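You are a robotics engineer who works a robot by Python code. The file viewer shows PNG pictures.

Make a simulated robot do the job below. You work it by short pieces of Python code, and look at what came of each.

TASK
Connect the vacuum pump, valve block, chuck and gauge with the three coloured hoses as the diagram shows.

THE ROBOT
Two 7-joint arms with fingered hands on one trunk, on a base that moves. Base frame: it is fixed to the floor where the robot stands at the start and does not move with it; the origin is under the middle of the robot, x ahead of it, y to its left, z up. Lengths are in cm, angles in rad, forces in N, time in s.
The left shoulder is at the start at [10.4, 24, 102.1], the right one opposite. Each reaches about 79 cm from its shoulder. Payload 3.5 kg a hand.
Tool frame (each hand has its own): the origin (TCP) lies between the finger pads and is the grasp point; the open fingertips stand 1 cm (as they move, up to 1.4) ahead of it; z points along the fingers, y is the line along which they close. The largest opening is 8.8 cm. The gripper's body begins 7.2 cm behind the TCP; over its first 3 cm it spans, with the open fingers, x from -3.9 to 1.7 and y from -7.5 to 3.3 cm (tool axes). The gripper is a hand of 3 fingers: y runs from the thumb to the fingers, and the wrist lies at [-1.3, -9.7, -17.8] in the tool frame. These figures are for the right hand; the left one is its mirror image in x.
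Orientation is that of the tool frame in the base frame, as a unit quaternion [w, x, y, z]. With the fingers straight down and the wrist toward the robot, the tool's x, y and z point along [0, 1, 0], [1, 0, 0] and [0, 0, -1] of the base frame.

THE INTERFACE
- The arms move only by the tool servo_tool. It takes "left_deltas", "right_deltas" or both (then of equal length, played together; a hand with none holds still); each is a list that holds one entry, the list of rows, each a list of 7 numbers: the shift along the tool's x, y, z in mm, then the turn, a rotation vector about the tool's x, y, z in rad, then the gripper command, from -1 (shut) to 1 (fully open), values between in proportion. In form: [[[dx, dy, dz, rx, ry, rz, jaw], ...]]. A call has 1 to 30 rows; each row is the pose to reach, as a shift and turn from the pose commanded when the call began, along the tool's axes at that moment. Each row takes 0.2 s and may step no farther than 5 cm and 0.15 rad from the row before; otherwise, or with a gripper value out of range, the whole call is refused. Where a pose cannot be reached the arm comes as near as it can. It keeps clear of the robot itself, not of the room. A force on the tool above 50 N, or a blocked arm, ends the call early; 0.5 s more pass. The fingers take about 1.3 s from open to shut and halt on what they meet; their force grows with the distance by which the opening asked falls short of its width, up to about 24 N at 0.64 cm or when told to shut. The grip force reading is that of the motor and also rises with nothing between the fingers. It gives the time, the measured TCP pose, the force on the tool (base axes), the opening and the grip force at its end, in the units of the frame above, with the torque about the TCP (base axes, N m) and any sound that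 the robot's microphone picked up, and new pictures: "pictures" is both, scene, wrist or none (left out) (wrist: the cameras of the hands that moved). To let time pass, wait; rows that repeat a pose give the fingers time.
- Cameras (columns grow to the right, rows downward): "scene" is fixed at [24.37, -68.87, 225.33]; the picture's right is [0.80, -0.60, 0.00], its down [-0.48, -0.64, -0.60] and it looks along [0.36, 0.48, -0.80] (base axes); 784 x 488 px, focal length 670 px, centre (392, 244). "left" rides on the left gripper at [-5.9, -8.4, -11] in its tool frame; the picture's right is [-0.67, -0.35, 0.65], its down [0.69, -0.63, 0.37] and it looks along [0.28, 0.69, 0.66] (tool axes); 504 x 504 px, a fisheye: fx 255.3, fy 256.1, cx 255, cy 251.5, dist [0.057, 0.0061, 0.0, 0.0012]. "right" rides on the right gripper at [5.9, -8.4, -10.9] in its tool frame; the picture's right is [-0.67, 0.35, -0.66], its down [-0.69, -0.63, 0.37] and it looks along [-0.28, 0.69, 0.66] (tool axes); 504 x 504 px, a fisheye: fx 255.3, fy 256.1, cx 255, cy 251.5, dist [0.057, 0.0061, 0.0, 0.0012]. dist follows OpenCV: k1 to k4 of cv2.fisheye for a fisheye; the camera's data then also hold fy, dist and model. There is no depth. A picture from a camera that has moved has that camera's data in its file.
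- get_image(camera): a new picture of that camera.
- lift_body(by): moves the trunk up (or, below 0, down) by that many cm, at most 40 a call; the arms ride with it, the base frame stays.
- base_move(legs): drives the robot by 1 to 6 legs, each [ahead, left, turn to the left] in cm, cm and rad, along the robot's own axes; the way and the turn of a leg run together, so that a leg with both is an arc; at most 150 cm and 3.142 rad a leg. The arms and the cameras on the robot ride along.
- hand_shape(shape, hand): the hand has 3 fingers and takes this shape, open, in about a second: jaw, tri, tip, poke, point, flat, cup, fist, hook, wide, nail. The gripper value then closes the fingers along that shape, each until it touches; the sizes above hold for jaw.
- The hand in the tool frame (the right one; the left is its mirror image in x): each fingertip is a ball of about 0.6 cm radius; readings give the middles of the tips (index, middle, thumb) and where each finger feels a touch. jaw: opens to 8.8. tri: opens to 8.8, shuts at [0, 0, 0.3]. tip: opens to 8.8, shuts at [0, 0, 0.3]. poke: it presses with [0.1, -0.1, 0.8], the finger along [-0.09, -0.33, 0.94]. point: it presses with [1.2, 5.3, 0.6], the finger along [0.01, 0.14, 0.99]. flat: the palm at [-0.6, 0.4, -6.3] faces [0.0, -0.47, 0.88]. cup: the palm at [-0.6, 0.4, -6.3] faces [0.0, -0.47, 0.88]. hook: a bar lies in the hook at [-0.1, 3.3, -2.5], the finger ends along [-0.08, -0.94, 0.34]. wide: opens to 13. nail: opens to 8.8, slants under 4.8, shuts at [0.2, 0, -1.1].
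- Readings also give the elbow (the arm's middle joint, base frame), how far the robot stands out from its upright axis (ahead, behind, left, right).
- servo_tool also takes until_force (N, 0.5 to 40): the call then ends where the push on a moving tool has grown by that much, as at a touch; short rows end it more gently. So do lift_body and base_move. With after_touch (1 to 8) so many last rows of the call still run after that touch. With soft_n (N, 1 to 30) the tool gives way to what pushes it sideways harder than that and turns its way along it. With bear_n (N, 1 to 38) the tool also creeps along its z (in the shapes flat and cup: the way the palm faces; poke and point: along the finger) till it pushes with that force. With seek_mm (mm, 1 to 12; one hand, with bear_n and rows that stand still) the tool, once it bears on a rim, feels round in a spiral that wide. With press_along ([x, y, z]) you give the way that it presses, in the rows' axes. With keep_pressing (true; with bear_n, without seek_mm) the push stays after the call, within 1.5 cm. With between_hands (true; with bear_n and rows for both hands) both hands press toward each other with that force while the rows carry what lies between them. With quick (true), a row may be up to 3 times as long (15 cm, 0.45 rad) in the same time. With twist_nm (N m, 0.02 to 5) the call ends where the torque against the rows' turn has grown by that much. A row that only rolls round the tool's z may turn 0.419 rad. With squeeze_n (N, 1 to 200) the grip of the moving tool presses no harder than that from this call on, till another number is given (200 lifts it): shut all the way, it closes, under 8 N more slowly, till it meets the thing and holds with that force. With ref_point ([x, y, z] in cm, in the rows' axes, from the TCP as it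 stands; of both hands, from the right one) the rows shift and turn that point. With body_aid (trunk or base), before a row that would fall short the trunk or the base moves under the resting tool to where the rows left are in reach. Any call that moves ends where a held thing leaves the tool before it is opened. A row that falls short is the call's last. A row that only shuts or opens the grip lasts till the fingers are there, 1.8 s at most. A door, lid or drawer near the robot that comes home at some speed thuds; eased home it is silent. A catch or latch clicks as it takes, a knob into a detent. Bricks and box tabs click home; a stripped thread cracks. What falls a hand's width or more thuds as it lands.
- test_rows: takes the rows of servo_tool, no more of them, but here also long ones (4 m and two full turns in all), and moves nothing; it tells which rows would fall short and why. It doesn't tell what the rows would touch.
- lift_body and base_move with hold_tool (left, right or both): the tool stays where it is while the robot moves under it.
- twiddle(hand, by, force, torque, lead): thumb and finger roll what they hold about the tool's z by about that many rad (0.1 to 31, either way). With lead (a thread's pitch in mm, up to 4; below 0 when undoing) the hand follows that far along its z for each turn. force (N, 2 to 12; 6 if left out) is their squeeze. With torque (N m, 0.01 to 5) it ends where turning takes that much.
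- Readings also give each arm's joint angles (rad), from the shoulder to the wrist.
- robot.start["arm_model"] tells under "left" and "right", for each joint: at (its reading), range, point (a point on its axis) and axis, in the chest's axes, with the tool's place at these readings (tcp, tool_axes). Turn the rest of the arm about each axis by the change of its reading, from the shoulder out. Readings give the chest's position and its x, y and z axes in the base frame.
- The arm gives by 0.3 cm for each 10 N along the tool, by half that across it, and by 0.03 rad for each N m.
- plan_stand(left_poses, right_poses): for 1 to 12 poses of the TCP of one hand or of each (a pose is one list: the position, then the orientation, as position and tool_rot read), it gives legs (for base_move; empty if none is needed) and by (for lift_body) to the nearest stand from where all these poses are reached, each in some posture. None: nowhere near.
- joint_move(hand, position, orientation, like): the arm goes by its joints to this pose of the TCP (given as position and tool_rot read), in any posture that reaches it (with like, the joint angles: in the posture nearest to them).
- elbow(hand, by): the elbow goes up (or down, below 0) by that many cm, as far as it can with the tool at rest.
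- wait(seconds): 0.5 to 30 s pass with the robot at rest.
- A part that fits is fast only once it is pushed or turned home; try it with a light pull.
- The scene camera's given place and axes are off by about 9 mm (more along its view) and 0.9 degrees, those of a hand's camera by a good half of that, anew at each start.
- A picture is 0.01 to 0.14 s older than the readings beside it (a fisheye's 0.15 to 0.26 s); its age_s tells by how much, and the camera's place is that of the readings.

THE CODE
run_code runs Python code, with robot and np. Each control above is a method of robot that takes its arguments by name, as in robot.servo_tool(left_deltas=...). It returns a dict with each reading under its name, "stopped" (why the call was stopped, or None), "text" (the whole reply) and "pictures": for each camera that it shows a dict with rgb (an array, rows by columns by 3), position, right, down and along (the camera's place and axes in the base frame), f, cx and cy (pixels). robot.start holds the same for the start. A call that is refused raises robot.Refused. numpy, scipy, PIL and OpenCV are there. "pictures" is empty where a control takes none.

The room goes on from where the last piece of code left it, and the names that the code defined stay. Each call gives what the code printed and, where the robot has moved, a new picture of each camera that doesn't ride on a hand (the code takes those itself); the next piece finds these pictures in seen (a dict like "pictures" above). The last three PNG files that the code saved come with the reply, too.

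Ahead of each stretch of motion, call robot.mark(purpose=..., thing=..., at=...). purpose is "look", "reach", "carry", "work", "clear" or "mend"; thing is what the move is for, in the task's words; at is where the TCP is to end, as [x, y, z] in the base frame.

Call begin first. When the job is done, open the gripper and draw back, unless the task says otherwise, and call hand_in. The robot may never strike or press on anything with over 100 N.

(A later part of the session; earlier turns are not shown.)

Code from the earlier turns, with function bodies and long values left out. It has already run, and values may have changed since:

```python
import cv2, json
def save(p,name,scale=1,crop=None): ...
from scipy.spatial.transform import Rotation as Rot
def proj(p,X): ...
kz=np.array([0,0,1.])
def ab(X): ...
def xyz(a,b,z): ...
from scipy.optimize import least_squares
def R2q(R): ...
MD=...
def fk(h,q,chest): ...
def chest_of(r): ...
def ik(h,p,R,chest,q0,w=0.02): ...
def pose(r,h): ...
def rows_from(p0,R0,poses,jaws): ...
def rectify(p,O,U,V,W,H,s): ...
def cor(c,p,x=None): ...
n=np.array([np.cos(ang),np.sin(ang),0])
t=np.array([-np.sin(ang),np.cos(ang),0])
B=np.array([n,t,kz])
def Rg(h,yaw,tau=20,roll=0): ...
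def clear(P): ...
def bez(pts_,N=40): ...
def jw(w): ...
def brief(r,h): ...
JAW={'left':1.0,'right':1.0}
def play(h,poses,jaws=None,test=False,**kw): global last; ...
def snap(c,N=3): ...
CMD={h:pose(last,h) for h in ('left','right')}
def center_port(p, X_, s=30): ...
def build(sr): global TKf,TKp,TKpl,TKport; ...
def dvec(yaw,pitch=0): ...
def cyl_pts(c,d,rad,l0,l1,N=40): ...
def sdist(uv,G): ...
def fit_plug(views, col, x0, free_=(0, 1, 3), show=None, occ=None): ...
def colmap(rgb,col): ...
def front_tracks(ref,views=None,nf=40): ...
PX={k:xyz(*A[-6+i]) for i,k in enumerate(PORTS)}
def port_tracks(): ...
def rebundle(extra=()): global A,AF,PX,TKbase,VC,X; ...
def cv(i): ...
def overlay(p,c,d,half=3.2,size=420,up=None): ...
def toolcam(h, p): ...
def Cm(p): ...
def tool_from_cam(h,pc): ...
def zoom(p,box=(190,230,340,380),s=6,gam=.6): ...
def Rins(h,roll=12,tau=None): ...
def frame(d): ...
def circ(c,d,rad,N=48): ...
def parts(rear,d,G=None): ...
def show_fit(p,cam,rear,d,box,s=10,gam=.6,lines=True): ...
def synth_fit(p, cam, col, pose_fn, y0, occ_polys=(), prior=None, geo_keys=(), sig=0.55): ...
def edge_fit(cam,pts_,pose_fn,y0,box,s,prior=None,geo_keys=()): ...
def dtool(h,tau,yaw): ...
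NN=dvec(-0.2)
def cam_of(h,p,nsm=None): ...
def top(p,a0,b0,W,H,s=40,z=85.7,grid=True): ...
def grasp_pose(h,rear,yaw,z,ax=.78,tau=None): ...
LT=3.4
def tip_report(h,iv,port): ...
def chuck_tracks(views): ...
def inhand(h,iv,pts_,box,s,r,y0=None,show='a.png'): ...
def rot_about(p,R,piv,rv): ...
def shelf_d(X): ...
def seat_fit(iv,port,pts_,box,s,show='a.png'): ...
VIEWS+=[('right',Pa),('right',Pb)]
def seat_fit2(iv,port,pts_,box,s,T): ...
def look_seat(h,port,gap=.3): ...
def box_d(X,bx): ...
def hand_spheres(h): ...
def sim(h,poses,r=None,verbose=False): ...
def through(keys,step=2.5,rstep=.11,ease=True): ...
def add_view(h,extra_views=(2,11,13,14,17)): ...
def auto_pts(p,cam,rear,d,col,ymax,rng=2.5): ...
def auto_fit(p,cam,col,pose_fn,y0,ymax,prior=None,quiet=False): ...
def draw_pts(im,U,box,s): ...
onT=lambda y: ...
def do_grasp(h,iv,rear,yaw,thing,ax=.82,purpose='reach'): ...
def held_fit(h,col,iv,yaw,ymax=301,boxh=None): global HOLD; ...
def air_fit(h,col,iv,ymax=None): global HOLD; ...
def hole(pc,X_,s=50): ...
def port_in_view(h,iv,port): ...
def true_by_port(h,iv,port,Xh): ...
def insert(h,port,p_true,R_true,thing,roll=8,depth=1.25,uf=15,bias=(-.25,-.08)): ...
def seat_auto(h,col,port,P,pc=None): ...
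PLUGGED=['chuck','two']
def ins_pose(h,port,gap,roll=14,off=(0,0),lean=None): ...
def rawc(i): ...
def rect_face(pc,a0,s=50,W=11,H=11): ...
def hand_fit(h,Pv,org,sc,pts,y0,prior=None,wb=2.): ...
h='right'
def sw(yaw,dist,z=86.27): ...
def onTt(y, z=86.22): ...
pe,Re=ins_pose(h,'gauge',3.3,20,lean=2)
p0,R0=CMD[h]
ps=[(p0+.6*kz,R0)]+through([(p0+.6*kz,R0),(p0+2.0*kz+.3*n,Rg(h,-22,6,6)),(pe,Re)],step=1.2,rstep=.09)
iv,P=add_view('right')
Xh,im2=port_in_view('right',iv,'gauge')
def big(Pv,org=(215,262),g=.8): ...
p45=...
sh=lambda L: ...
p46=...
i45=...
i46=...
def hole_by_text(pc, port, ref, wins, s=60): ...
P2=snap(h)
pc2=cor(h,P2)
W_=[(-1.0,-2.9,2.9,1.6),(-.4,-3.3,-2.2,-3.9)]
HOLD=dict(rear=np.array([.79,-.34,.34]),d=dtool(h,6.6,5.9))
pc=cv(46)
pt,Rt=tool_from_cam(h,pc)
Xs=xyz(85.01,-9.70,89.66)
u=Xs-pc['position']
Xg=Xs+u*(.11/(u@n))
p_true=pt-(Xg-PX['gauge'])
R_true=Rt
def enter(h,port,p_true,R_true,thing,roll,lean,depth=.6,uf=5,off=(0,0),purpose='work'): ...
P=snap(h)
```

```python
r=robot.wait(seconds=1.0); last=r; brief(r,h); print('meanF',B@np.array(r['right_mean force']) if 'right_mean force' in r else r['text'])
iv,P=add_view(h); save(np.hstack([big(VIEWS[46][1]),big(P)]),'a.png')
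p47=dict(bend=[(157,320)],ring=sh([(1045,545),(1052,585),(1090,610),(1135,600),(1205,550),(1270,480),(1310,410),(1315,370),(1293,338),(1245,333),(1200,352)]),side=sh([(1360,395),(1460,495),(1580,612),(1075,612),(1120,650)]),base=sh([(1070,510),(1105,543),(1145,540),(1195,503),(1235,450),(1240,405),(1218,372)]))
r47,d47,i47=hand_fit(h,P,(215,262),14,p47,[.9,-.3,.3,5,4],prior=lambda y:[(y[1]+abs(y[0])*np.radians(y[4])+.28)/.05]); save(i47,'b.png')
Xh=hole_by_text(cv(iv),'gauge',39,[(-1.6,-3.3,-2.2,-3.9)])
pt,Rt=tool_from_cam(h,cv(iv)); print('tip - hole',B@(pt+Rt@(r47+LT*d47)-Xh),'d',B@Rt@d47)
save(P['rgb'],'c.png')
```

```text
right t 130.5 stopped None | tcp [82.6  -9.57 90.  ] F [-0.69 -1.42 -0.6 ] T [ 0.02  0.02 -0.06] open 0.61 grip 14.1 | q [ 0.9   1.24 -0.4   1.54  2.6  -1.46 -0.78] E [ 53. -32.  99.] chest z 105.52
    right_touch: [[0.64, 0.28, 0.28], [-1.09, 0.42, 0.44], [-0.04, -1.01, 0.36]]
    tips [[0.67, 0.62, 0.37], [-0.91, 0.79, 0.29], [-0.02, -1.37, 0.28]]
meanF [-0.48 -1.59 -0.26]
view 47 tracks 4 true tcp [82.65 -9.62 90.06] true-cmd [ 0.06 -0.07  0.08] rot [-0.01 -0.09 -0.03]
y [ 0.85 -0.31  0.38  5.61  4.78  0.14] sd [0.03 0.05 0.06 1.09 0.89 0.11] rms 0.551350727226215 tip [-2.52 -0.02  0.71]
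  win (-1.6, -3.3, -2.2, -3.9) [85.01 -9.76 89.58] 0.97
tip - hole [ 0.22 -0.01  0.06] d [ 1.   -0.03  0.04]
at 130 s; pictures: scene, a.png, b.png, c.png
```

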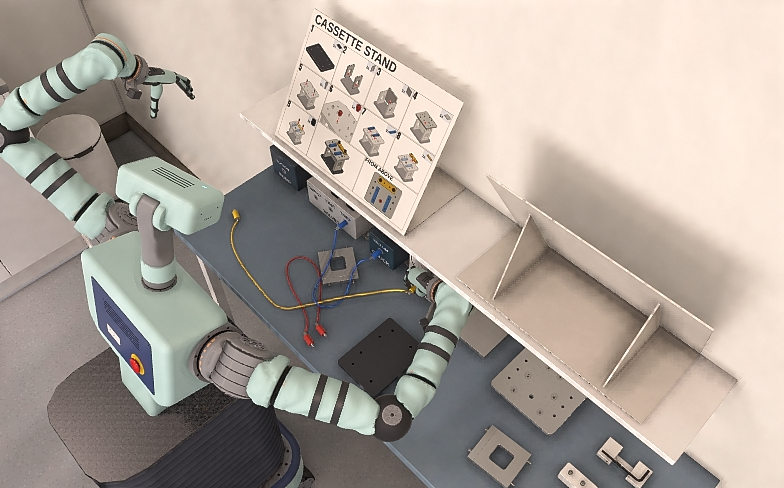

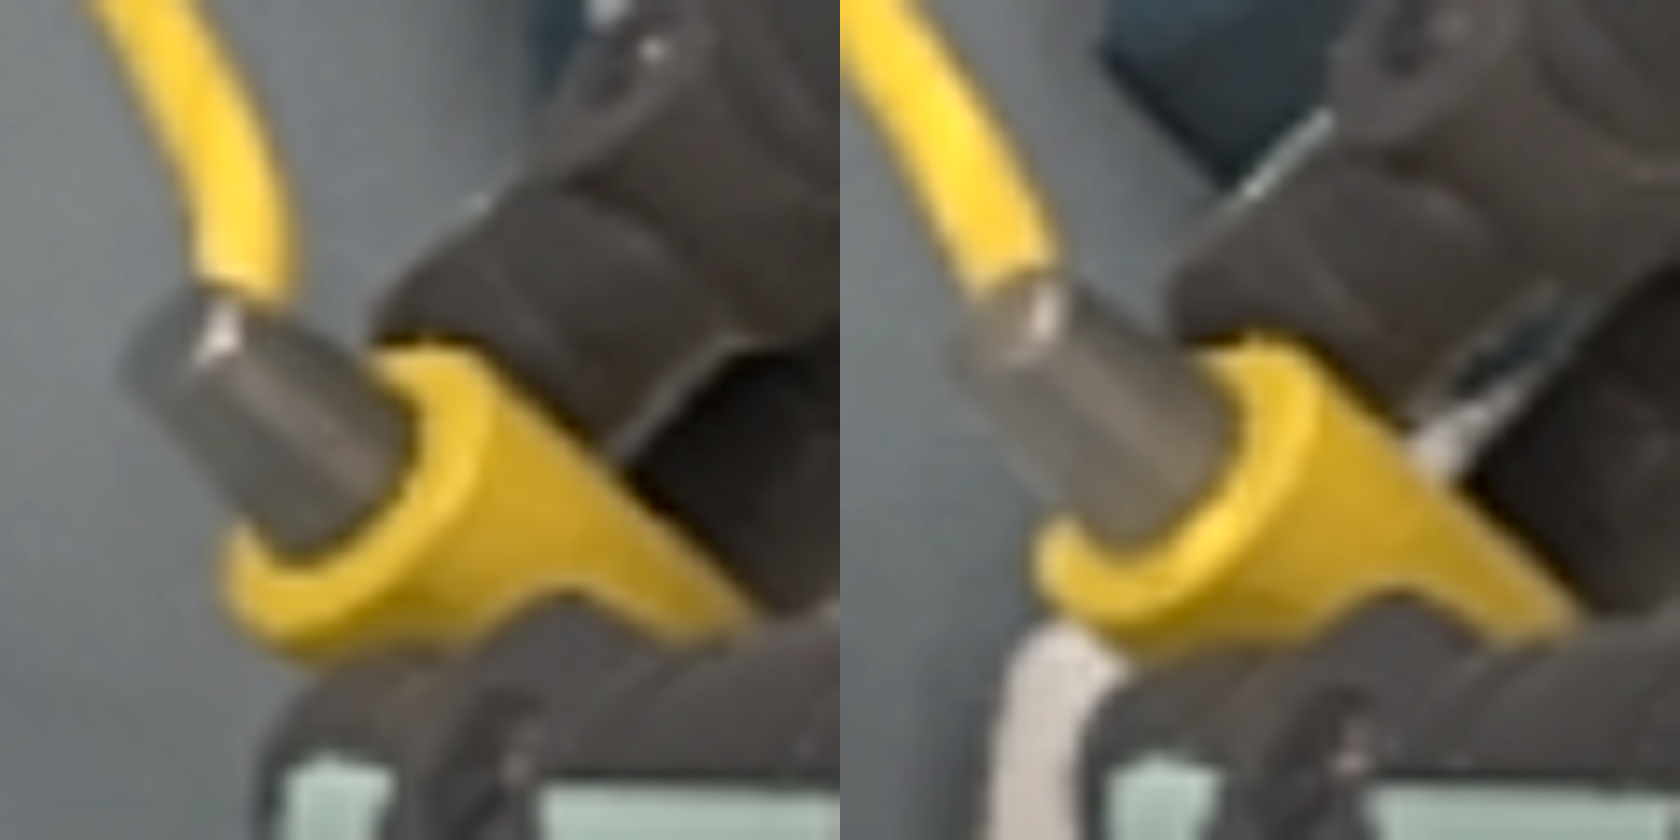

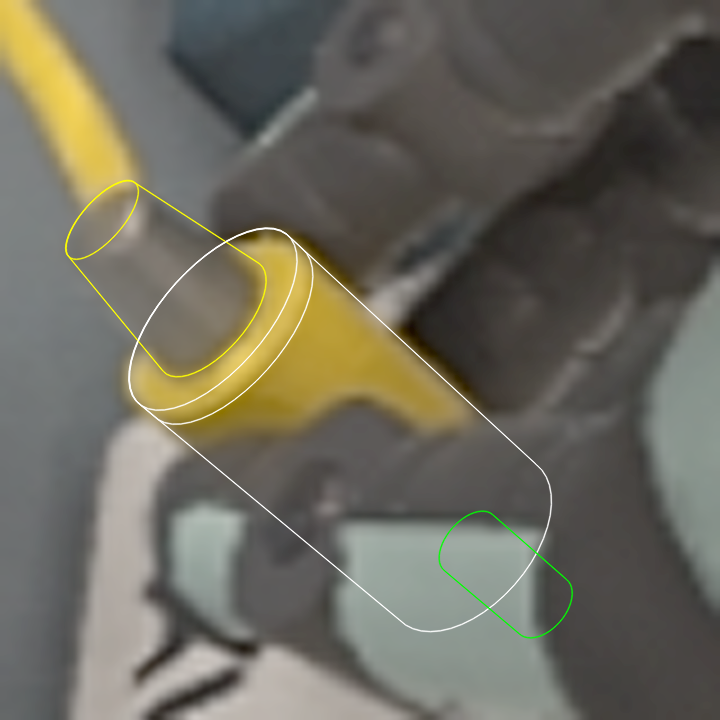

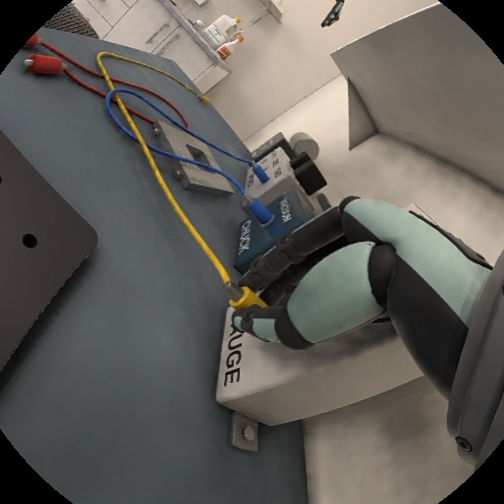

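```python
def push(h,port,thing,dep,uf=17,side=-.12,side2=-.15,dz=0,dyaw=0,dlean=0,step=.15,purpose='work'):
    p0,R0=CMD[h]; N=int(np.ceil(dep/step)); ps=[]
    for k in range(1,N+1):
        s=k/N; Rr=Rot.from_rotvec(-R0[:,2]*np.radians(dyaw)*s).as_matrix()@Rot.from_rotvec(-t*np.radians(dlean)*s).as_matrix()
        c=p0+R0@np.array([0,-.2,.45]); ps.append((c+Rr@(p0-c)+NN*dep*s+t*(side*min(1,k/2)+side2*s)+kz*dz*min(1,k/2),Rr@R0))
    ps+=[ps[-1]]*2; sim(h,ps)
    robot.mark(purpose=purpose,thing=thing,at=ps[-1][0].round(1).tolist())
    r=play(h,ps,-1,until_force=uf); print('mean F',B@np.array(r.get(h+'_mean force',[0,0,0])))
    return r
CMD[h]=((CMD[h][0]+pt)/2,CMD[h][1])
r=push(h,'gauge','yellow hose',1.45,dz=-.04,dyaw=4,dlean=2)
P=snap(h); save(np.hstack([big(VIEWS[47][1],(210,255)),big(P,(210,255))]),'a.png'); save(P['rgb'],'c.png')
```

```text
sim: rows 12 shelf 5.5 box (np.float64(-0.6), 'gauge', 9, 9) other arm 61.4 ik 0.00 elbow zmin 98 jmargin 0.24 end E [ 54. -31.  98.] W [ 82. -25. 103.] q [ 0.95  1.19 -0.42  1.44  2.62 -1.54 -0.85]
right t 133.1 stopped stopped in row 11 (right hand): the force on the tool changed by as much as was asked; the commanded pose now lies on the row's line, as far along as the tool got | tcp [83.49 -9.67 90.02] F [-1.54 -1.71 -0.7 ] T [ 0.   -0.04 -0.05] open 0.54 grip 14.5 | q [ 0.93  1.2  -0.41  1.47  2.62 -1.53 -0.84] E [ 54. -31.  99.] chest z 105.52
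    right_touch: [[0.88, 0.49, 0.4], [-1.02, 0.46, 0.39], [0.34, -0.98, 0.32]]
    right joints allow a turn about the tool's z of: [1.047, -0.698]
    heard: snap
    stopped in row 11 (right hand): the force on the tool changed by as much as was asked; the commanded pose now lies on the row's line, as far along as the tool got
    tips [[0.9, 0.84, 0.43], [-0.99, 0.79, 0.19], [0.32, -1.38, 0.3]]
mean F [0. 0. 0.]
at 133 s; pictures: scene, a.png, c.png
```

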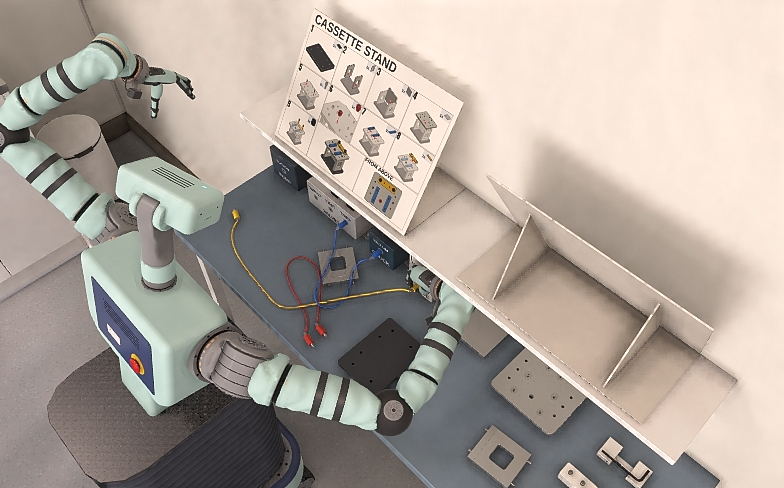

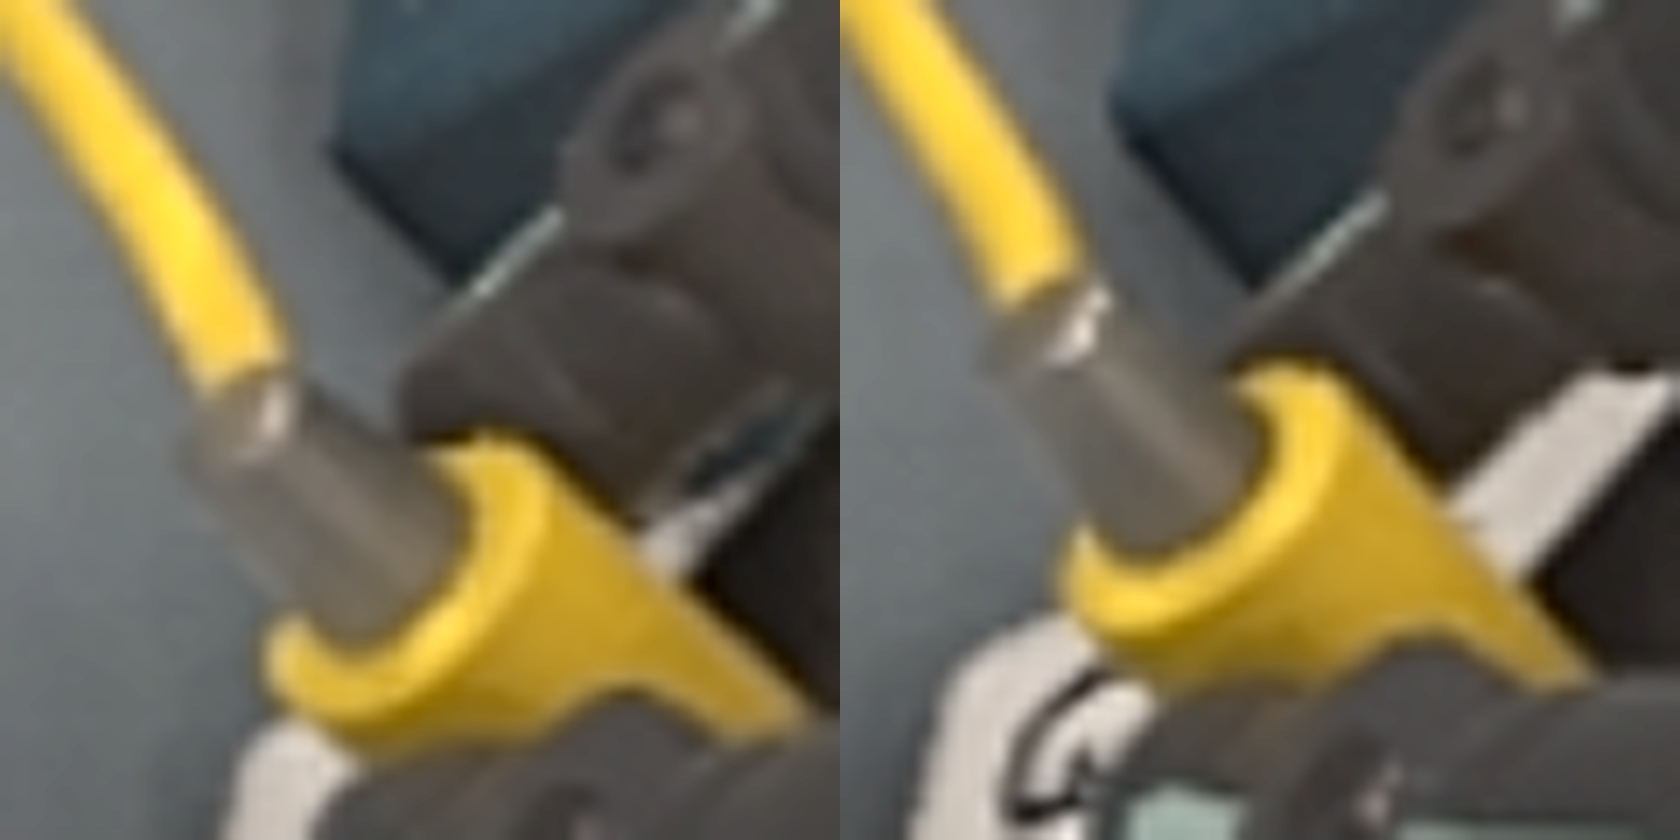

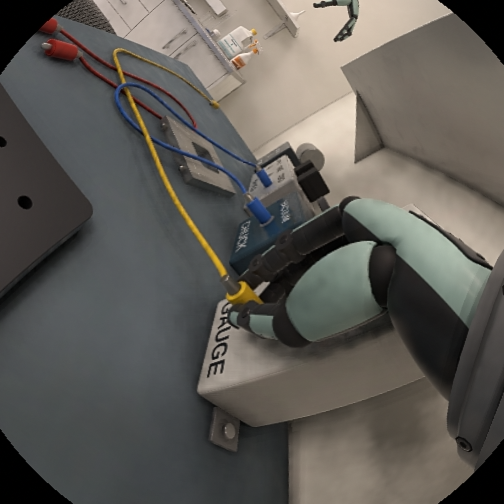

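```python
PLUGGED.append('gauge')
S=cor('scene',seen['scene']); L=cor('left',snap('left')); Rr=cor('right',P)
x=fit_plug([S],'yellow',(67.1,41.85,85.7,64),(0,1,3),show='b.png'); print(x)
for c in (L,Rr): print(proj(c,xyz(*x[:3])))
save(top(S,92,55,75,45,14),'a.png'); save(L['rgb'],'c.png')
```

```text
[67.24 42.01 85.7  68.13  0.    0.7   2.6 ]
[422.58 294.49]
[213.05 104.15]
at 133 s; pictures: b.png, a.png, c.png
```

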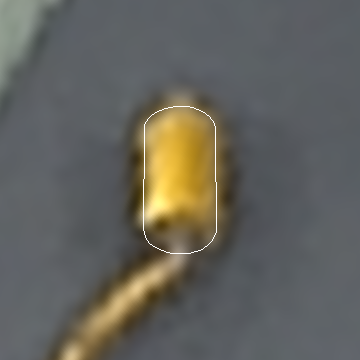

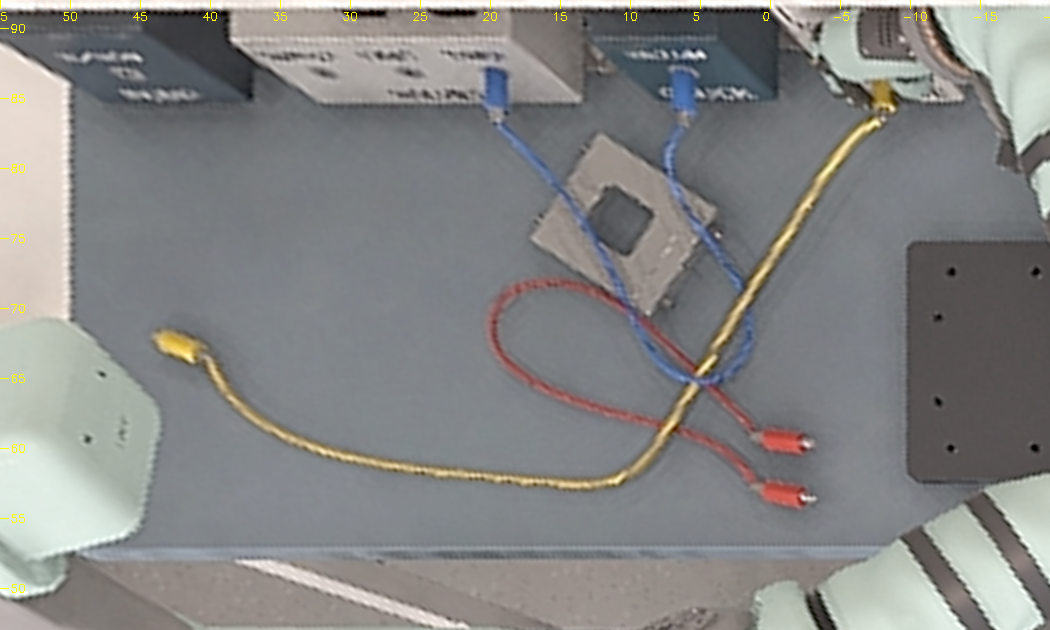

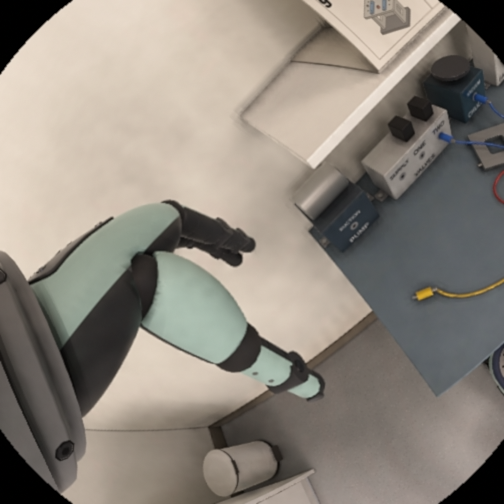

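```python
x=fit_plug([S,L],'yellow',x[:4],(0,1,3)); print(x)
yaw=x[3]; rear=xyz(*x[:3])-1.3*dvec(yaw); TAU=5
g,Rk=grasp_pose(h,rear,yaw,87.45,ax=.8)
p0,R0=CMD[h]
rel=[(p0-.3*NN,R0),(p0-.35*NN,R0),(p0-.7*NN-.3*R0[:,2],R0)]
keys=[rel[-1],(xyz(80.6,-9.9,91.6),Rg(h,-3,8,19)),(xyz(75.5,-4,93.3),Rg(h,3,7,16)),(xyz(70,17,93.5),Rg(h,35,6,8)),(g+2.5*kz-3*t,Rg(h,yaw-4,5,1)),(g,Rk)]
ps=rel+through(keys,step=2.8,rstep=.11); jaws=[-1,jw(2.8)]+[jw(2.8)]*(len(ps)-2)
sim(h,ps); play(h,ps,jaws,test=True)
```

```text
[67.2  41.74 85.7  68.07  0.    0.7   2.6 ]
sim: rows 26 shelf -1.0 box (np.float64(0.24), 'gauge', 9, 0) other arm 12.9 ik 0.00 elbow zmin 98 jmargin 0.21 end E [ 63.  12. 103.] W [ 76.  37. 105.] q [ 1.84 -0.18 -0.98  0.68  2.5  -1.93 -0.94]
26 right hand would fall short: row 26 (row 26: the arm would meet the robot's body; short by 0.4 cm and 0.0 rad; no clear posture reaches the last pose from here; it does with the base 10.0 cm ahead and 0.0 to the left; it does with the tool turned by [0.262, -0.07, 0.0] rad about the base axes; with body_aid the robot looks for a place from which the rows are in reach)
right fingertips at the last pose, as now bent (base frame): [[60.2, 49.1, 87.0], [60.5, 50.9, 87.3], [62.3, 49.2, 87.1]]
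at 133 s; pictures: scene
```

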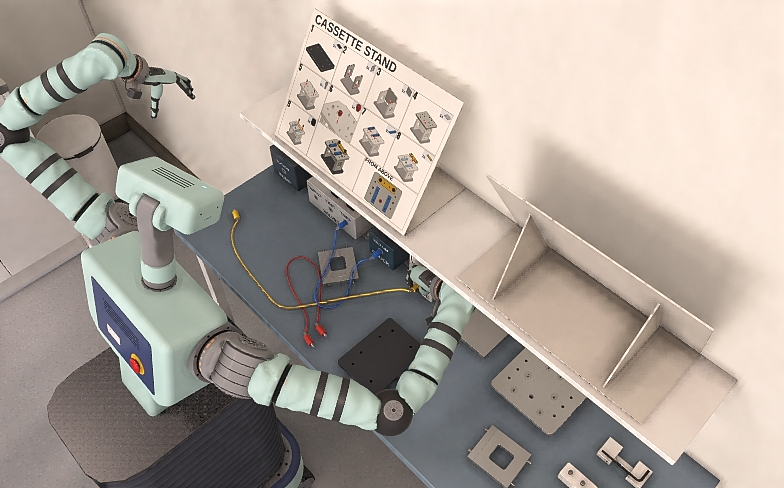

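```python
print(last['text'])
CMD['left']=pose(last,'left')
def try_path(h,keys,step=4,rstep=.14,verbose=False,r=None):
    ps=through([CMD[h]]+keys,step=step,rstep=rstep)
    sim(h,ps,verbose=verbose,r=r)
    pp=ps if len(ps)<=30 else [ps[int(round(i))] for i in np.linspace(0,len(ps)-1,30)]
    tr=robot.test_rows(**{h+'_deltas':[rows_from(*CMD[h],pp,JAW[h])]}); print('   ',len(ps),tr['text'].split('\n')[0][:400]); return ps
gl,Rl=grasp_pose('left',rear,yaw,86.2,ax=.8)
print('left y1'); ps=try_path('left',[(gl+8*kz,Rl),(gl,Rl)])
for db in (3,5,7):
    g_=g-db*t-1.3*kz
    print('right y1 with base left',db); ps=try_path('right',[(xyz(80.6,-9.9,91.6),Rg(h,-3,8,19)),(xyz(74,-4,92.5),Rg(h,3,7,16)),(xyz(67,17,92),Rg(h,35,6,8)),(g_+3*kz,Rk),(g_,Rk)])
```

```text
time: 133.1
left_position: [56.18, 58.85, 120.65]
left_tool_rot: [-0.002, 0.658, 0.753, -0.001]
left_ft_force: [0.5, 0.4, -0.3]
left_ft_torque: [0.01, -0.02, -0.05]
left_opening: 8.74
left_grasp_force: 0.1
left_shape: jaw
left_fingertips: [[-0.52, 4.92, 0.22], [0.94, 4.95, 0.33], [0.0, -5.02, 0.13]]
left_joint angles: [1.054, 2.417, -0.087, 1.915, 2.793, -1.684, 0.972]
left_elbow: [22.19, 66.47, 124.92]
right_position: [84.04, 1.47, 90.02]
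right_tool_rot: [0.071, -0.041, 0.981, 0.176]
right_ft_force: [-1.3, -1.9, -0.7]
right_ft_torque: [0.01, -0.04, -0.05]
right_opening: 0.54
right_grasp_force: 14.5
right_shape: jaw
right_fingertips: [[0.9, 0.84, 0.43], [-0.99, 0.79, 0.19], [0.32, -1.38, 0.3]]
right_touch: [[0.88, 0.49, 0.4], [-1.02, 0.46, 0.39], [0.34, -0.98, 0.32]]
right_joint angles: [0.934, 1.201, -0.405, 1.473, 2.621, -1.527, -0.843]
right_elbow: [57.96, -23.6, 98.72]
right joints allow a turn about the tool's z of: [1.047, -0.698]
trunk travel left (down, up): [-14.0, 31.4]
robot x, y, heading: [24.45, 20.85, 0.133]
stands out: [59.8, 24.5, 53.2, 55.6]
chest position: [29.74, 21.5, 105.52]
chest axes: [[0.9573, 0.1286, -0.2589], [-0.1331, 0.9911, 0.0003], [0.2566, 0.0342, 0.9659]]
heard: snap
stopped in row 11 (right hand): the force on the tool changed by as much as was asked; the commanded pose now lies on the row's line, as far along as the tool got
left y1
sim: rows 11 shelf 10.0 box (np.float64(13.82), 'pump', 7, 8) other arm 45.3 ik 0.53 elbow zmin 115 jmargin 0.02 end E [ 46.  68. 115.] W [ 59.  45. 104.] q [-1.13  2.07  1.24  2.49  1.21 -1.01  1.38]
    11 every row is in reach
right y1 with base left 3
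sim: rows 17 shelf 0.5 box (np.float64(1.72), 'gauge', 9, 0) other arm 14.2 ik 0.00 elbow zmin 99 jmargin 0.21 end E [ 65.   8. 101.] W [ 76.  34. 104.] q [ 1.74 -0.05 -1.02  0.93  2.47 -1.89 -0.88]
    17 every row is in reach
right y1 with base left 5
sim: rows 17 shelf 0.5 box (np.float64(1.66), 'gauge', 9, 0) other arm 15.6 ik 0.00 elbow zmin 99 jmargin 0.21 end E [ 66.   6. 101.] W [ 76.  32. 104.] q [ 1.7   0.02 -1.02  1.05  2.47 -1.89 -0.83]
    17 every row is in reach
right y1 with base left 7
sim: rows 16 shelf 0.5 box (np.float64(1.73), 'gauge', 9, 0) other arm 17.2 ik 0.00 elbow zmin 99 jmargin 0.21 end E [ 67.   3. 100.] W [ 76.  30. 104.] q [ 1.67  0.09 -1.03  1.16  2.47 -1.88 -0.81]
    16 every row is in reach
at 133 s; pictures: scene
```

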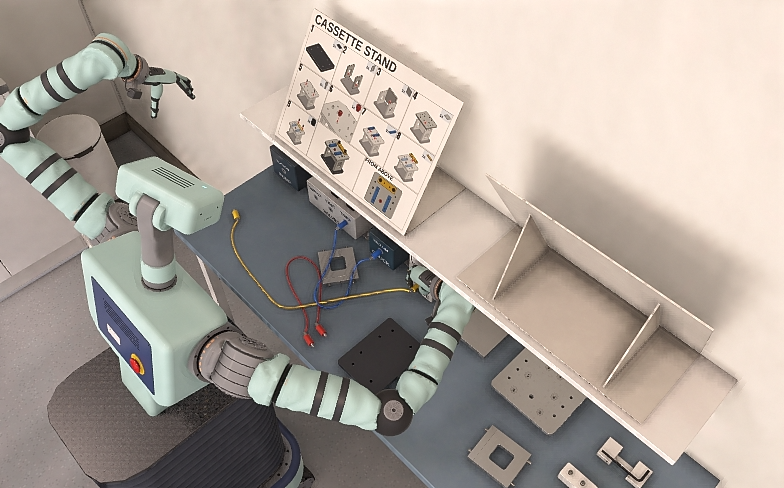

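```python
xr1=fit_plug([S],'red',(60.7,-1.3,85.7,-90),(0,1,3)); xr2=fit_plug([S],'red',(56.7,-1.3,85.7,-90),(0,1,3)); print(xr1,xr2)
HOLD_R=dict(HOLD)
HOLD=dict(rear=np.array([-.8,-.05,.35]),d=dtool('left',5,0))
def gp(xx,z=86.2): return grasp_pose('left',xyz(*xx[:3])-1.3*dvec(xx[3]),xx[3],z,ax=.8)
sft=lambda pr,db,da=0:(pr[0]-db*t-da*n,pr[1])
for db in (0,-5,-10):
    print('=== base left by',db)
    print('y1 -> one'); k=[(gp(x)[0]+8*kz,gp(x)[1]),gp(x),(xyz(72,30,91),Rg('left',25,5,-6)),ins_pose('left','one',3.5,10),ins_pose('left','one',-1.3,10)]
    try_path('left',[sft(a_,db) for a_ in k])
    print('reds'); k=[(xyz(66,25,97),Rg('left',-60,5,0)),(gp(xr1)[0]+5*kz,gp(xr1)[1]),gp(xr1),gp(xr2)]
    try_path('left',[sft(a_,db) for a_ in k])
```

```text
[ 60.52  -0.79  85.7  -97.93   0.     0.7    2.6 ] [  56.78   -0.83   85.7  -100.89    0.      0.7     2.6 ]
=== base left by 0
y1 -> one
sim: rows 21 shelf 2.7 box (np.float64(-0.69), 'motor', 4, 20) other arm 25.0 ik 6.38 elbow zmin 115 jmargin 0.02 end E [ 57.  59. 115.] W [ 77.  40. 106.] q [-1.13  2.55  1.33  1.76  2.78 -0.55 -1.1 ]
    21 left hand would fall short: row 18, 19, 20, 21 (row 18: joint 1, 2 at its end (1 is at the shoulder); short by 1.0 cm and 0.035 rad; another posture of the arm reaches the last pose; with body_aid the robot looks for a place from which the rows are in reach)
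reds
sim: rows 30 shelf -4.3 box (np.float64(9.87), 'gauge', 4, 27) other arm 9.3 ik 0.41 elbow zmin 100 jmargin 0.02 end E [ 65.  27. 100.] W [ 66.  -2. 104.] q [ 1.72 -0.07 -1.09  1.25  2.68 -2.13 -0.91]
    30 left hand would fall short: row 26, 27, 28, 29, 30 (row 26: the arm would meet the robot's body; short by 2.0 cm and 3.054 rad; another posture of the arm reaches the last pose; with body_aid the robot looks for a place from which the rows are in reach)
=== base left by -5
y1 -> one
sim: rows 20 shelf 2.7 box (np.float64(-0.99), 'motor', 4, 19) other arm 30.0 ik 3.80 elbow zmin 115 jmargin 0.02 end E [ 57.  60. 115.] W [ 79.  43. 106.] q [-1.13  2.55  1.29  1.65 -0.6   0.72  1.59]
    20 left hand would fall short: row 18, 19, 20 (row 18: joint 1, 2, 5 at its end (1 is at the shoulder); short by 0.5 cm and 0.017 rad; another posture of the arm reaches the last pose; with body_aid the robot looks for a place from which the rows are in reach)
reds
sim: rows 30 shelf -3.3 box (np.float64(11.3), 'disc', 4, 27) other arm 12.4 ik 1.77 elbow zmin 99 jmargin 0.02 end E [67. 31. 99.] W [ 66.   3. 104.] q [ 1.64  0.09 -1.1   1.5   2.69 -2.11 -0.85]
    30 left hand would fall short: row 16, 17, 18, 19, 20, 21, 22, 26, 27, 28, 29, 30 (row 16: joint 5 at its end (1 is at the shoulder); short by 0.6 cm and 0.052 rad; another posture of the arm reaches the last pose; with body_aid the robot looks for a place from which the rows are in reach)
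=== base left by -10
y1 -> one
sim: rows 20 shelf 3.2 box (np.float64(-1.16), 'motor', 3, 19) other arm 34.9 ik 0.00 elbow zmin 102 jmargin 0.02 end E [ 60.  62. 102.] W [ 83.  46. 106.] q [ 1.3   1.13 -0.84  1.59  2.43 -1.33 -0.61]
    20 every row is in reach
reds
sim: rows 30 shelf -2.2 box (np.float64(10.98), 'motor', 4, 20) other arm 16.1 ik 3.16 elbow zmin 99 jmargin 0.02 end E [68. 36. 99.] W [ 66.   8. 104.] q [ 1.59  0.25 -1.1   1.7   2.7  -2.09 -0.82]
    30 left hand would fall short: row 13, 14, 15, 16, 17, 18, 19, 20, 21, 22, 23, 24, 25, 26, 27, 28, 29, 30 (row 13: joint 5 at its end (1 is at the shoulder); short by 0.4 cm and 0.052 rad; another posture of the arm reaches the last pose; with body_aid the robot looks for a place from which the rows are in reach)
at 133 s; pictures: scene
```

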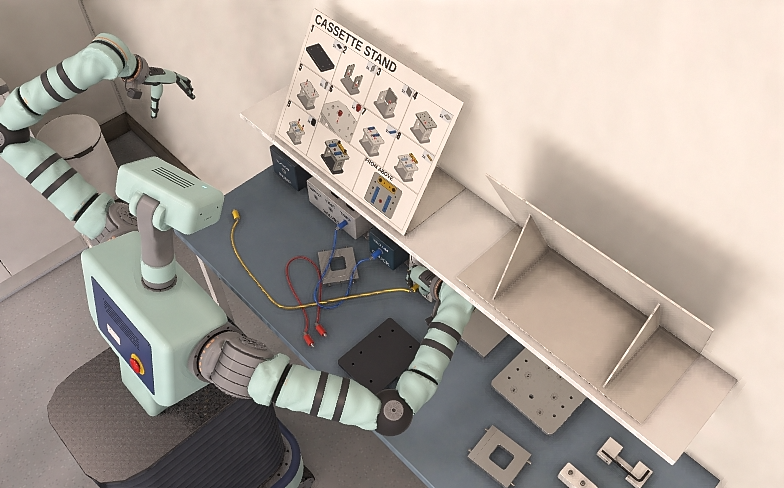

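```python
print(MD['right']['rng'])
HOLD=dict(rear=np.array([.8,-.05,.35]),d=dtool('right',5,0))
def gpr(xx,z=86.2): return grasp_pose('right',xyz(*xx[:3])-1.3*dvec(xx[3]),xx[3],z,ax=.8)
tg=[gpr(x),ins_pose('right','one',-1.3,10),gpr(xr2),ins_pose('right','sup',-1.3,10),gpr(xr1),ins_pose('right','pump',-1.3,14)]
print(robot.plan_stand(right_poses=[list(map(float,p))+list(map(float,R2q(R))) for p,R in tg])['text'])
c=chest_of(last); print(ab(fk('right',np.array(last['right_joint angles']),c)[2][1]))
```

```text
[[-1.15  2.97]
 [-0.4   2.57]
 [-2.57  2.57]
 [ 0.03  2.51]
 [-2.86  2.86]
 [-2.86  2.86]
 [-3.    3.  ]]
legs: [[0.0, 30.0, 0.0]]
by: 0.0
[ 37.62  -6.57 104.92]
at 133 s; pictures: scene
```

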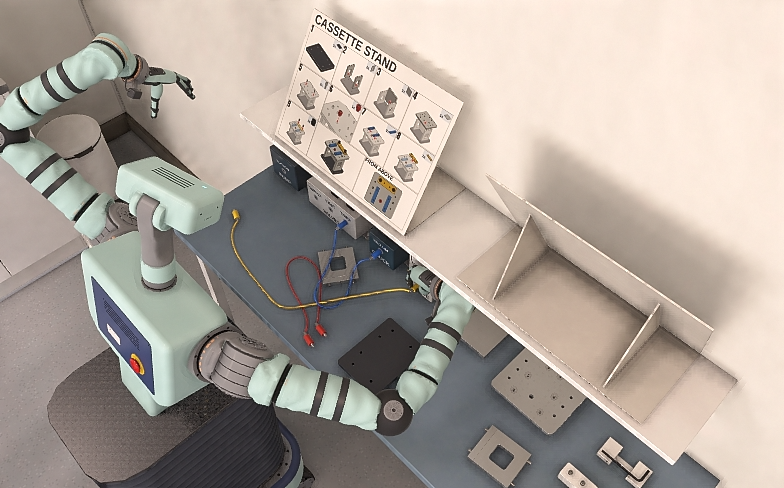

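```python
def shifted(r,da,db,q=None):
    rr=dict(r); v=da*n+db*t; rr['chest position']=np.array(r['chest position'])+v
    for k in ('left_position','right_position'): rr[k]=np.array(r[k])+v
    return rr
up=lambda pr,dz:(pr[0]+dz*kz,pr[1])
def seq_eval(da,db,verbose=False):
    rr=shifted(last,da,db); c=chest_of(rr); q=np.array(last['right_joint angles'])
    start=(xyz(74+da,-8+db,93),Rg('right',0,7,16))
    mid=(xyz(69,12,94),Rg('right',-50,5,3))
    keys=[start,up(gpr(x),4),gpr(x),up(gpr(x),4),ins_pose('right','one',3.5,12),ins_pose('right','one',-1.3,12),(xyz(78,22,92),Rg('right',0,6,14)),mid,up(gpr(xr2),4),gpr(xr2),up(gpr(xr2),4),mid,ins_pose('right','sup',3.5,12),ins_pose('right','sup',-1.3,12),(xyz(78,27,92),Rg('right',0,6,14)),mid,up(gpr(xr1),4),gpr(xr1),up(gpr(xr1),4),mid,ins_pose('right','pump',3.5,14),ins_pose('right','pump',-1.3,14)]
    out=[]; me=0; mm=9; mc=99
    for a_,b_ in zip(keys[:-1],keys[1:]):
        for p,R in through([a_,b_],step=6,rstep=.2,ease=False):
            q,e=ik('right',p,R,c,q); Pj=fk('right',q,c)[2]; m_=np.minimum(q-MD['right']['rng'][:,0],MD['right']['rng'][:,1]-q)
            me=max(me,e); mm=min(mm,m_.min()); mc=min(mc,clear(Pj))
        if verbose: print(ab(p).round(),'q',q,'E',ab(Pj[3]).round(),'e %.2f m %.2f cl %.1f'%(e,m_.min(),clear(Pj)))
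    print(da,db,'ik %.2f margin %.2f shelf %.1f'%(me,mm,mc))
for da in (0,-5):
    for db in (22,28,34): seq_eval(da,db)
```

```text
0 22 ik 11.83 margin 0.02 shelf 0.8
0 28 ik 7.91 margin 0.02 shelf 0.8
0 34 ik 2.88 margin 0.02 shelf 0.8
-5 22 ik 14.53 margin 0.02 shelf 0.8
-5 28 ik 0.00 margin 0.02 shelf 0.8
-5 34 ik 0.35 margin 0.02 shelf 0.8
at 133 s; pictures: none, as the robot has not moved
```

```python
seq_eval(-5,28,True); seq_eval(-8,30,True); seq_eval(-4,34,True)
```

```text
[67. 41. 90.] q [ 1.51  0.68 -0.91  1.58  2.79 -2.16 -0.74] E [ 62.  13. 101.] e 0.00 m 0.07 cl 0.9
[67. 41. 86.] q [ 1.42  0.64 -0.9   1.57  2.69 -2.14 -0.79] E [61. 13. 98.] e 0.00 m 0.17 cl 4.9
[67. 41. 90.] q [ 1.51  0.68 -0.91  1.58  2.79 -2.16 -0.74] E [ 62.  13. 101.] e 0.00 m 0.07 cl 0.9
[79. 23. 90.] q [ 1.11  1.12 -0.55  1.49  2.49 -1.58 -0.63] E [52. -1. 99.] e 0.00 m 0.37 cl 3.5
[84. 23. 90.] q [ 1.25  0.99 -0.6   1.21  2.5  -1.69 -0.69] E [56.  3. 99.] e 0.00 m 0.36 cl 3.5
[78. 22. 92.] q [ 1.09  1.17 -0.5   1.52  2.55 -1.59 -0.64] E [ 51.  -2. 100.] e 0.00 m 0.31 cl 2.0
[69. 12. 94.] q [ 0.66  2.06 -0.46  2.14  2.23 -0.69 -0.1 ] E [ 35.  -6. 118.] e 0.00 m 0.38 cl 9.3
[57. -0. 90.] q [ 0.98  2.55 -1.22  2.47  1.32 -0.48  1.1 ] E [ 24.   0. 125.] e 0.00 m 0.02 cl 22.4
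[57. -0. 86.] q [ 1.09  2.42 -1.4   2.48  1.01 -0.56  1.33] E [ 25.  -3. 122.] e 0.00 m 0.03 cl 24.2
[57. -0. 90.] q [ 1.04  2.54 -1.25  2.47  1.34 -0.52  1.08] E [ 24.  -0. 124.] e 0.00 m 0.03 cl 22.4
[69. 12. 94.] q [ 1.26  2.   -1.01  2.17  2.13 -0.79 -0.01] E [ 35.  -7. 116.] e 0.00 m 0.35 cl 9.3
[79. 29. 90.] q [ 1.36  1.18 -0.96  1.57  2.52 -1.24 -0.73] E [ 54.   0. 104.] e 0.00 m 0.34 cl 3.6
[84. 29. 90.] q [ 1.44  1.04 -0.98  1.29  2.57 -1.37 -0.79] E [ 57.   4. 103.] e 0.00 m 0.29 cl 3.6
[78. 27. 92.] q [ 1.34  1.25 -0.92  1.6   2.6  -1.27 -0.76] E [ 53.  -1. 105.] e 0.00 m 0.26 cl 2.0
[69. 12. 94.] q [ 1.21  2.   -0.97  2.17  2.14 -0.78 -0.02] E [ 35.  -7. 116.] e 0.00 m 0.35 cl 9.3
[61. -0. 90.] q [ 1.05  2.4  -1.18  2.37  1.43 -0.6   1.02] E [ 26.  -3. 122.] e 0.00 m 0.14 cl 19.1
[61. -0. 86.] q [ 1.08  2.3  -1.31  2.38  1.14 -0.6   1.22] E [ 28.  -4. 120.] e 0.00 m 0.13 cl 20.9
[61. -0. 90.] q [ 1.07  2.39 -1.19  2.38  1.44 -0.61  1.01] E [ 26.  -3. 122.] e 0.00 m 0.14 cl 19.1
[69. 12. 94.] q [ 1.3   1.99 -1.05  2.17  2.13 -0.79 -0.01] E [ 35.  -7. 116.] e 0.00 m 0.34 cl 9.3
[79. 43. 90.] q [ 1.48  0.9  -1.03  1.57  2.25 -1.07 -0.5 ] E [ 60.   7. 102.] e 0.00 m 0.61 cl 4.0
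[83. 43. 90.] q [ 1.52  0.78 -1.01  1.29  2.34 -1.19 -0.62] E [ 61.  11. 102.] e 0.00 m 0.52 cl 4.0
-5 28 ik 0.00 margin 0.02 shelf 0.8
[67. 41. 90.] q [ 1.53  0.69 -0.92  1.46  2.84 -2.23 -0.81] E [ 59.  15. 102.] e 0.10 m 0.02 cl 0.9
[67. 41. 86.] q [ 1.45  0.66 -0.91  1.45  2.74 -2.21 -0.86] E [58. 15. 99.] e 0.00 m 0.12 cl 4.9
[67. 41. 90.] q [ 1.53  0.69 -0.92  1.46  2.84 -2.23 -0.81] E [ 59.  15. 102.] e 0.10 m 0.02 cl 0.9
[79. 23. 90.] q [ 1.2   1.09 -0.61  1.29  2.55 -1.66 -0.72] E [ 51.   3. 100.] e 0.00 m 0.31 cl 3.5
[84. 23. 90.] q [ 1.36  0.94 -0.66  0.95  2.56 -1.79 -0.79] E [ 55.   7. 101.] e 0.00 m 0.30 cl 3.5
[78. 22. 92.] q [ 1.18  1.13 -0.57  1.32  2.61 -1.67 -0.71] E [ 50.   2. 101.] e 0.00 m 0.25 cl 2.0
[69. 12. 94.] q [ 0.75  1.9  -0.49  1.99  2.2  -0.87 -0.08] E [ 34.  -5. 114.] e 0.00 m 0.52 cl 9.3
[57. -0. 90.] q [ 0.69  2.52 -1.01  2.33  1.34 -0.33  1.08] E [ 26.   3. 127.] e 0.00 m 0.05 cl 22.4
[57. -0. 86.] q [ 0.82  2.37 -1.17  2.34  1.04 -0.45  1.33] E [ 26.  -1. 123.] e 0.00 m 0.17 cl 24.2
[57. -0. 90.] q [ 0.73  2.5  -1.03  2.34  1.36 -0.36  1.06] E [ 25.   2. 126.] e 0.00 m 0.06 cl 22.4
[69. 12. 94.] q [ 1.06  1.91 -0.8   2.01  2.2  -0.86 -0.09] E [ 34.  -5. 114.] e 0.00 m 0.50 cl 9.3
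[79. 29. 90.] q [ 1.32  1.08 -0.82  1.38  2.52 -1.43 -0.72] E [ 53.   4. 102.] e 0.00 m 0.34 cl 3.6
[84. 29. 90.] q [ 1.43  0.93 -0.85  1.06  2.56 -1.57 -0.79] E [ 56.   8. 102.] e 0.00 m 0.30 cl 3.6
[78. 27. 92.] q [ 1.3   1.15 -0.78  1.41  2.59 -1.46 -0.74] E [ 51.   2. 102.] e 0.00 m 0.27 cl 2.0
[69. 12. 94.] q [ 1.05  1.91 -0.79  2.01  2.2  -0.86 -0.09] E [ 34.  -5. 114.] e 0.00 m 0.50 cl 9.3
[61. -0. 90.] q [ 0.84  2.34 -1.    2.23  1.52 -0.53  0.93] E [ 26.  -1. 123.] e 0.00 m 0.22 cl 19.1
[61. -0. 86.] q [ 0.85  2.24 -1.1   2.24  1.23 -0.53  1.14] E [ 28.  -2. 121.] e 0.00 m 0.28 cl 20.9
[61. -0. 90.] q [ 0.87  2.33 -1.02  2.23  1.52 -0.55  0.93] E [ 26.  -1. 123.] e 0.00 m 0.23 cl 19.1
[69. 12. 94.] q [ 1.13  1.91 -0.88  2.01  2.2  -0.85 -0.09] E [ 34.  -5. 115.] e 0.00 m 0.50 cl 9.3
[79. 43. 90.] q [ 1.44  0.84 -0.92  1.41  2.29 -1.22 -0.56] E [ 57.  10. 101.] e 0.00 m 0.57 cl 4.0
[83. 43. 90.] q [ 1.51  0.71 -0.91  1.09  2.37 -1.34 -0.68] E [ 59.  14. 101.] e 0.00 m 0.49 cl 4.0
-8 30 ik 0.10 margin 0.02 shelf 0.8
[67. 41. 90.] q [ 1.51  0.9  -0.98  1.72  2.84 -2.07 -0.88] E [ 61.  13. 103.] e 0.20 m 0.02 cl 0.9
[67. 41. 86.] q [ 1.42  0.87 -0.99  1.71  2.75 -2.04 -0.93] E [ 60.  13. 101.] e 0.00 m 0.11 cl 4.9
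[67. 41. 90.] q [ 1.51  0.9  -0.98  1.72  2.84 -2.07 -0.88] E [ 61.  13. 103.] e 0.20 m 0.02 cl 0.9
[79. 23. 90.] q [ 1.15  1.32 -0.75  1.44  2.72 -1.53 -0.86] E [ 51.   2. 103.] e 0.00 m 0.14 cl 3.5
[84. 23. 90.] q [ 1.29  1.17 -0.8   1.16  2.72 -1.67 -0.87] E [ 55.   6. 103.] e 0.00 m 0.14 cl 3.5
[78. 22. 92.] q [ 1.14  1.38 -0.71  1.46  2.79 -1.55 -0.88] E [ 50.   2. 104.] e 0.00 m 0.07 cl 2.0
[69. 12. 94.] q [ 0.84  2.17 -0.78  2.04  2.58 -0.68 -0.55] E [ 34.   1. 120.] e 0.00 m 0.28 cl 9.3
[57. -0. 90.] q [ 1.18  2.55 -1.45  2.3   1.64 -0.47  0.58] E [ 23.   5. 122.] e 0.00 m 0.02 cl 22.4
[57. -0. 86.] q [ 1.25  2.46 -1.62  2.31  1.3  -0.44  0.83] E [ 24.   3. 120.] e 0.00 m 0.10 cl 24.2
[57. -0. 90.] q [ 1.25  2.54 -1.49  2.3   1.64 -0.52  0.59] E [ 22.   5. 122.] e 0.00 m 0.02 cl 22.4
[69. 12. 94.] q [ 1.6   2.09 -1.43  2.07  2.34 -0.84 -0.33] E [ 33.  -1. 116.] e 0.00 m 0.45 cl 9.3
[79. 29. 90.] q [ 1.56  1.38 -1.35  1.57  2.83 -1.18 -1.04] E [ 53.   4. 109.] e 0.00 m 0.03 cl 3.6
[84. 29. 90.] q [ 1.55  1.21 -1.27  1.29  2.84 -1.34 -1.01] E [ 56.   7. 107.] e 0.00 m 0.02 cl 3.6
[78. 27. 92.] q [ 1.43  1.43 -1.14  1.57  2.84 -1.27 -1.  ] E [ 51.   3. 108.] e 0.00 m 0.02 cl 2.0
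[69. 12. 94.] q [ 1.32  2.1  -1.18  2.06  2.4  -0.79 -0.39] E [ 33.  -0. 117.] e 0.00 m 0.45 cl 9.3
[61. -0. 90.] q [ 0.86  2.47 -1.19  2.21  1.75 -0.32  0.5 ] E [ 28.   5. 125.] e 0.00 m 0.10 cl 19.1
[61. -0. 86.] q [ 0.93  2.37 -1.32  2.22  1.32 -0.32  0.85] E [ 29.   3. 122.] e 0.00 m 0.20 cl 20.9
[61. -0. 90.] q [ 0.98  2.45 -1.26  2.21  1.71 -0.4   0.54] E [ 27.   4. 123.] e 0.00 m 0.12 cl 19.1
[69. 12. 94.] q [ 1.4   2.1  -1.25  2.06  2.38 -0.8  -0.37] E [ 33.  -0. 117.] e 0.00 m 0.45 cl 9.3
[79. 43. 90.] q [ 1.52  1.1  -1.17  1.65  2.45 -1.   -0.69] E [ 58.   9. 106.] e 0.00 m 0.41 cl 4.0
[83. 43. 90.] q [ 1.55  0.98 -1.15  1.38  2.54 -1.13 -0.77] E [ 60.  12. 105.] e 0.00 m 0.33 cl 4.0
-4 34 ik 0.20 margin 0.02 shelf 0.8
at 133 s; pictures: none, as the robot has not moved
```

```python
def seq_test(da,db):
    v=da*n+db*t; mid=(xyz(69,12,94),Rg('right',-50,5,3))
    keys=[up(gpr(x),3),gpr(x),up(gpr(x),3),ins_pose('right','one',3.5,12),ins_pose('right','one',-1.3,12),(xyz(78,22,92),Rg('right',0,6,14)),mid,up(gpr(xr2),3),gpr(xr2),up(gpr(xr2),3),mid,ins_pose('right','sup',3.5,12),ins_pose('right','sup',-1.3,12),(xyz(78,27,92),Rg('right',0,6,14)),mid,up(gpr(xr1),3),gpr(xr1),up(gpr(xr1),3),mid,ins_pose('right','pump',3.5,14),ins_pose('right','pump',-1.3,14)]
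    ps=[(xyz(76,-9,92.5),Rg('right',0,7,16))]+[(p-v,R) for p,R in keys]
    tr=robot.test_rows(right_deltas=[rows_from(*CMD['right'],ps,-1)]); print(da,db,tr['text'].split('\n')[0][:330])
for da,db in ((-5,28),(-7,28),(-7,25),(-9,26),(-7,31)): seq_test(da,db)
def floor_pt(c,u,v,z=0):
    f=lambda y:proj(c,xyz(y[0],y[1],z))-[u,v]; return least_squares(f,[60,90]).x
for uv in ((270,455),(310,472),(215,430)): print(uv,floor_pt(L,*uv))
im=rectify(S,xyz(110,150,0),-t,-n,170,150,5); im=np.clip(255*(im/255.)**.7,0,255).astype(np.uint8)
cv2.circle(im,(int((150-46)*5),int((110-20)*5)),32*5,(255,255,0),1); save(im,'a.png')
im=rectify(L,xyz(110,150,0),-t,-n,170,150,5); cv2.circle(im,(int((150-46)*5),int((110-20)*5)),32*5,(255,255,0),1); save(im,'b.png')
```

```text
-5 28 every row is in reach
-7 28 every row is in reach
-7 25 every row is in reach
-9 26 every row is in reach
-7 31 every row is in reach
(270, 455) [ 62.26 157.79]
(310, 472) [ 44.43 136.55]
(215, 430) [ 93.27 198.07]
at 133 s; pictures: scene, a.png, b.png
```

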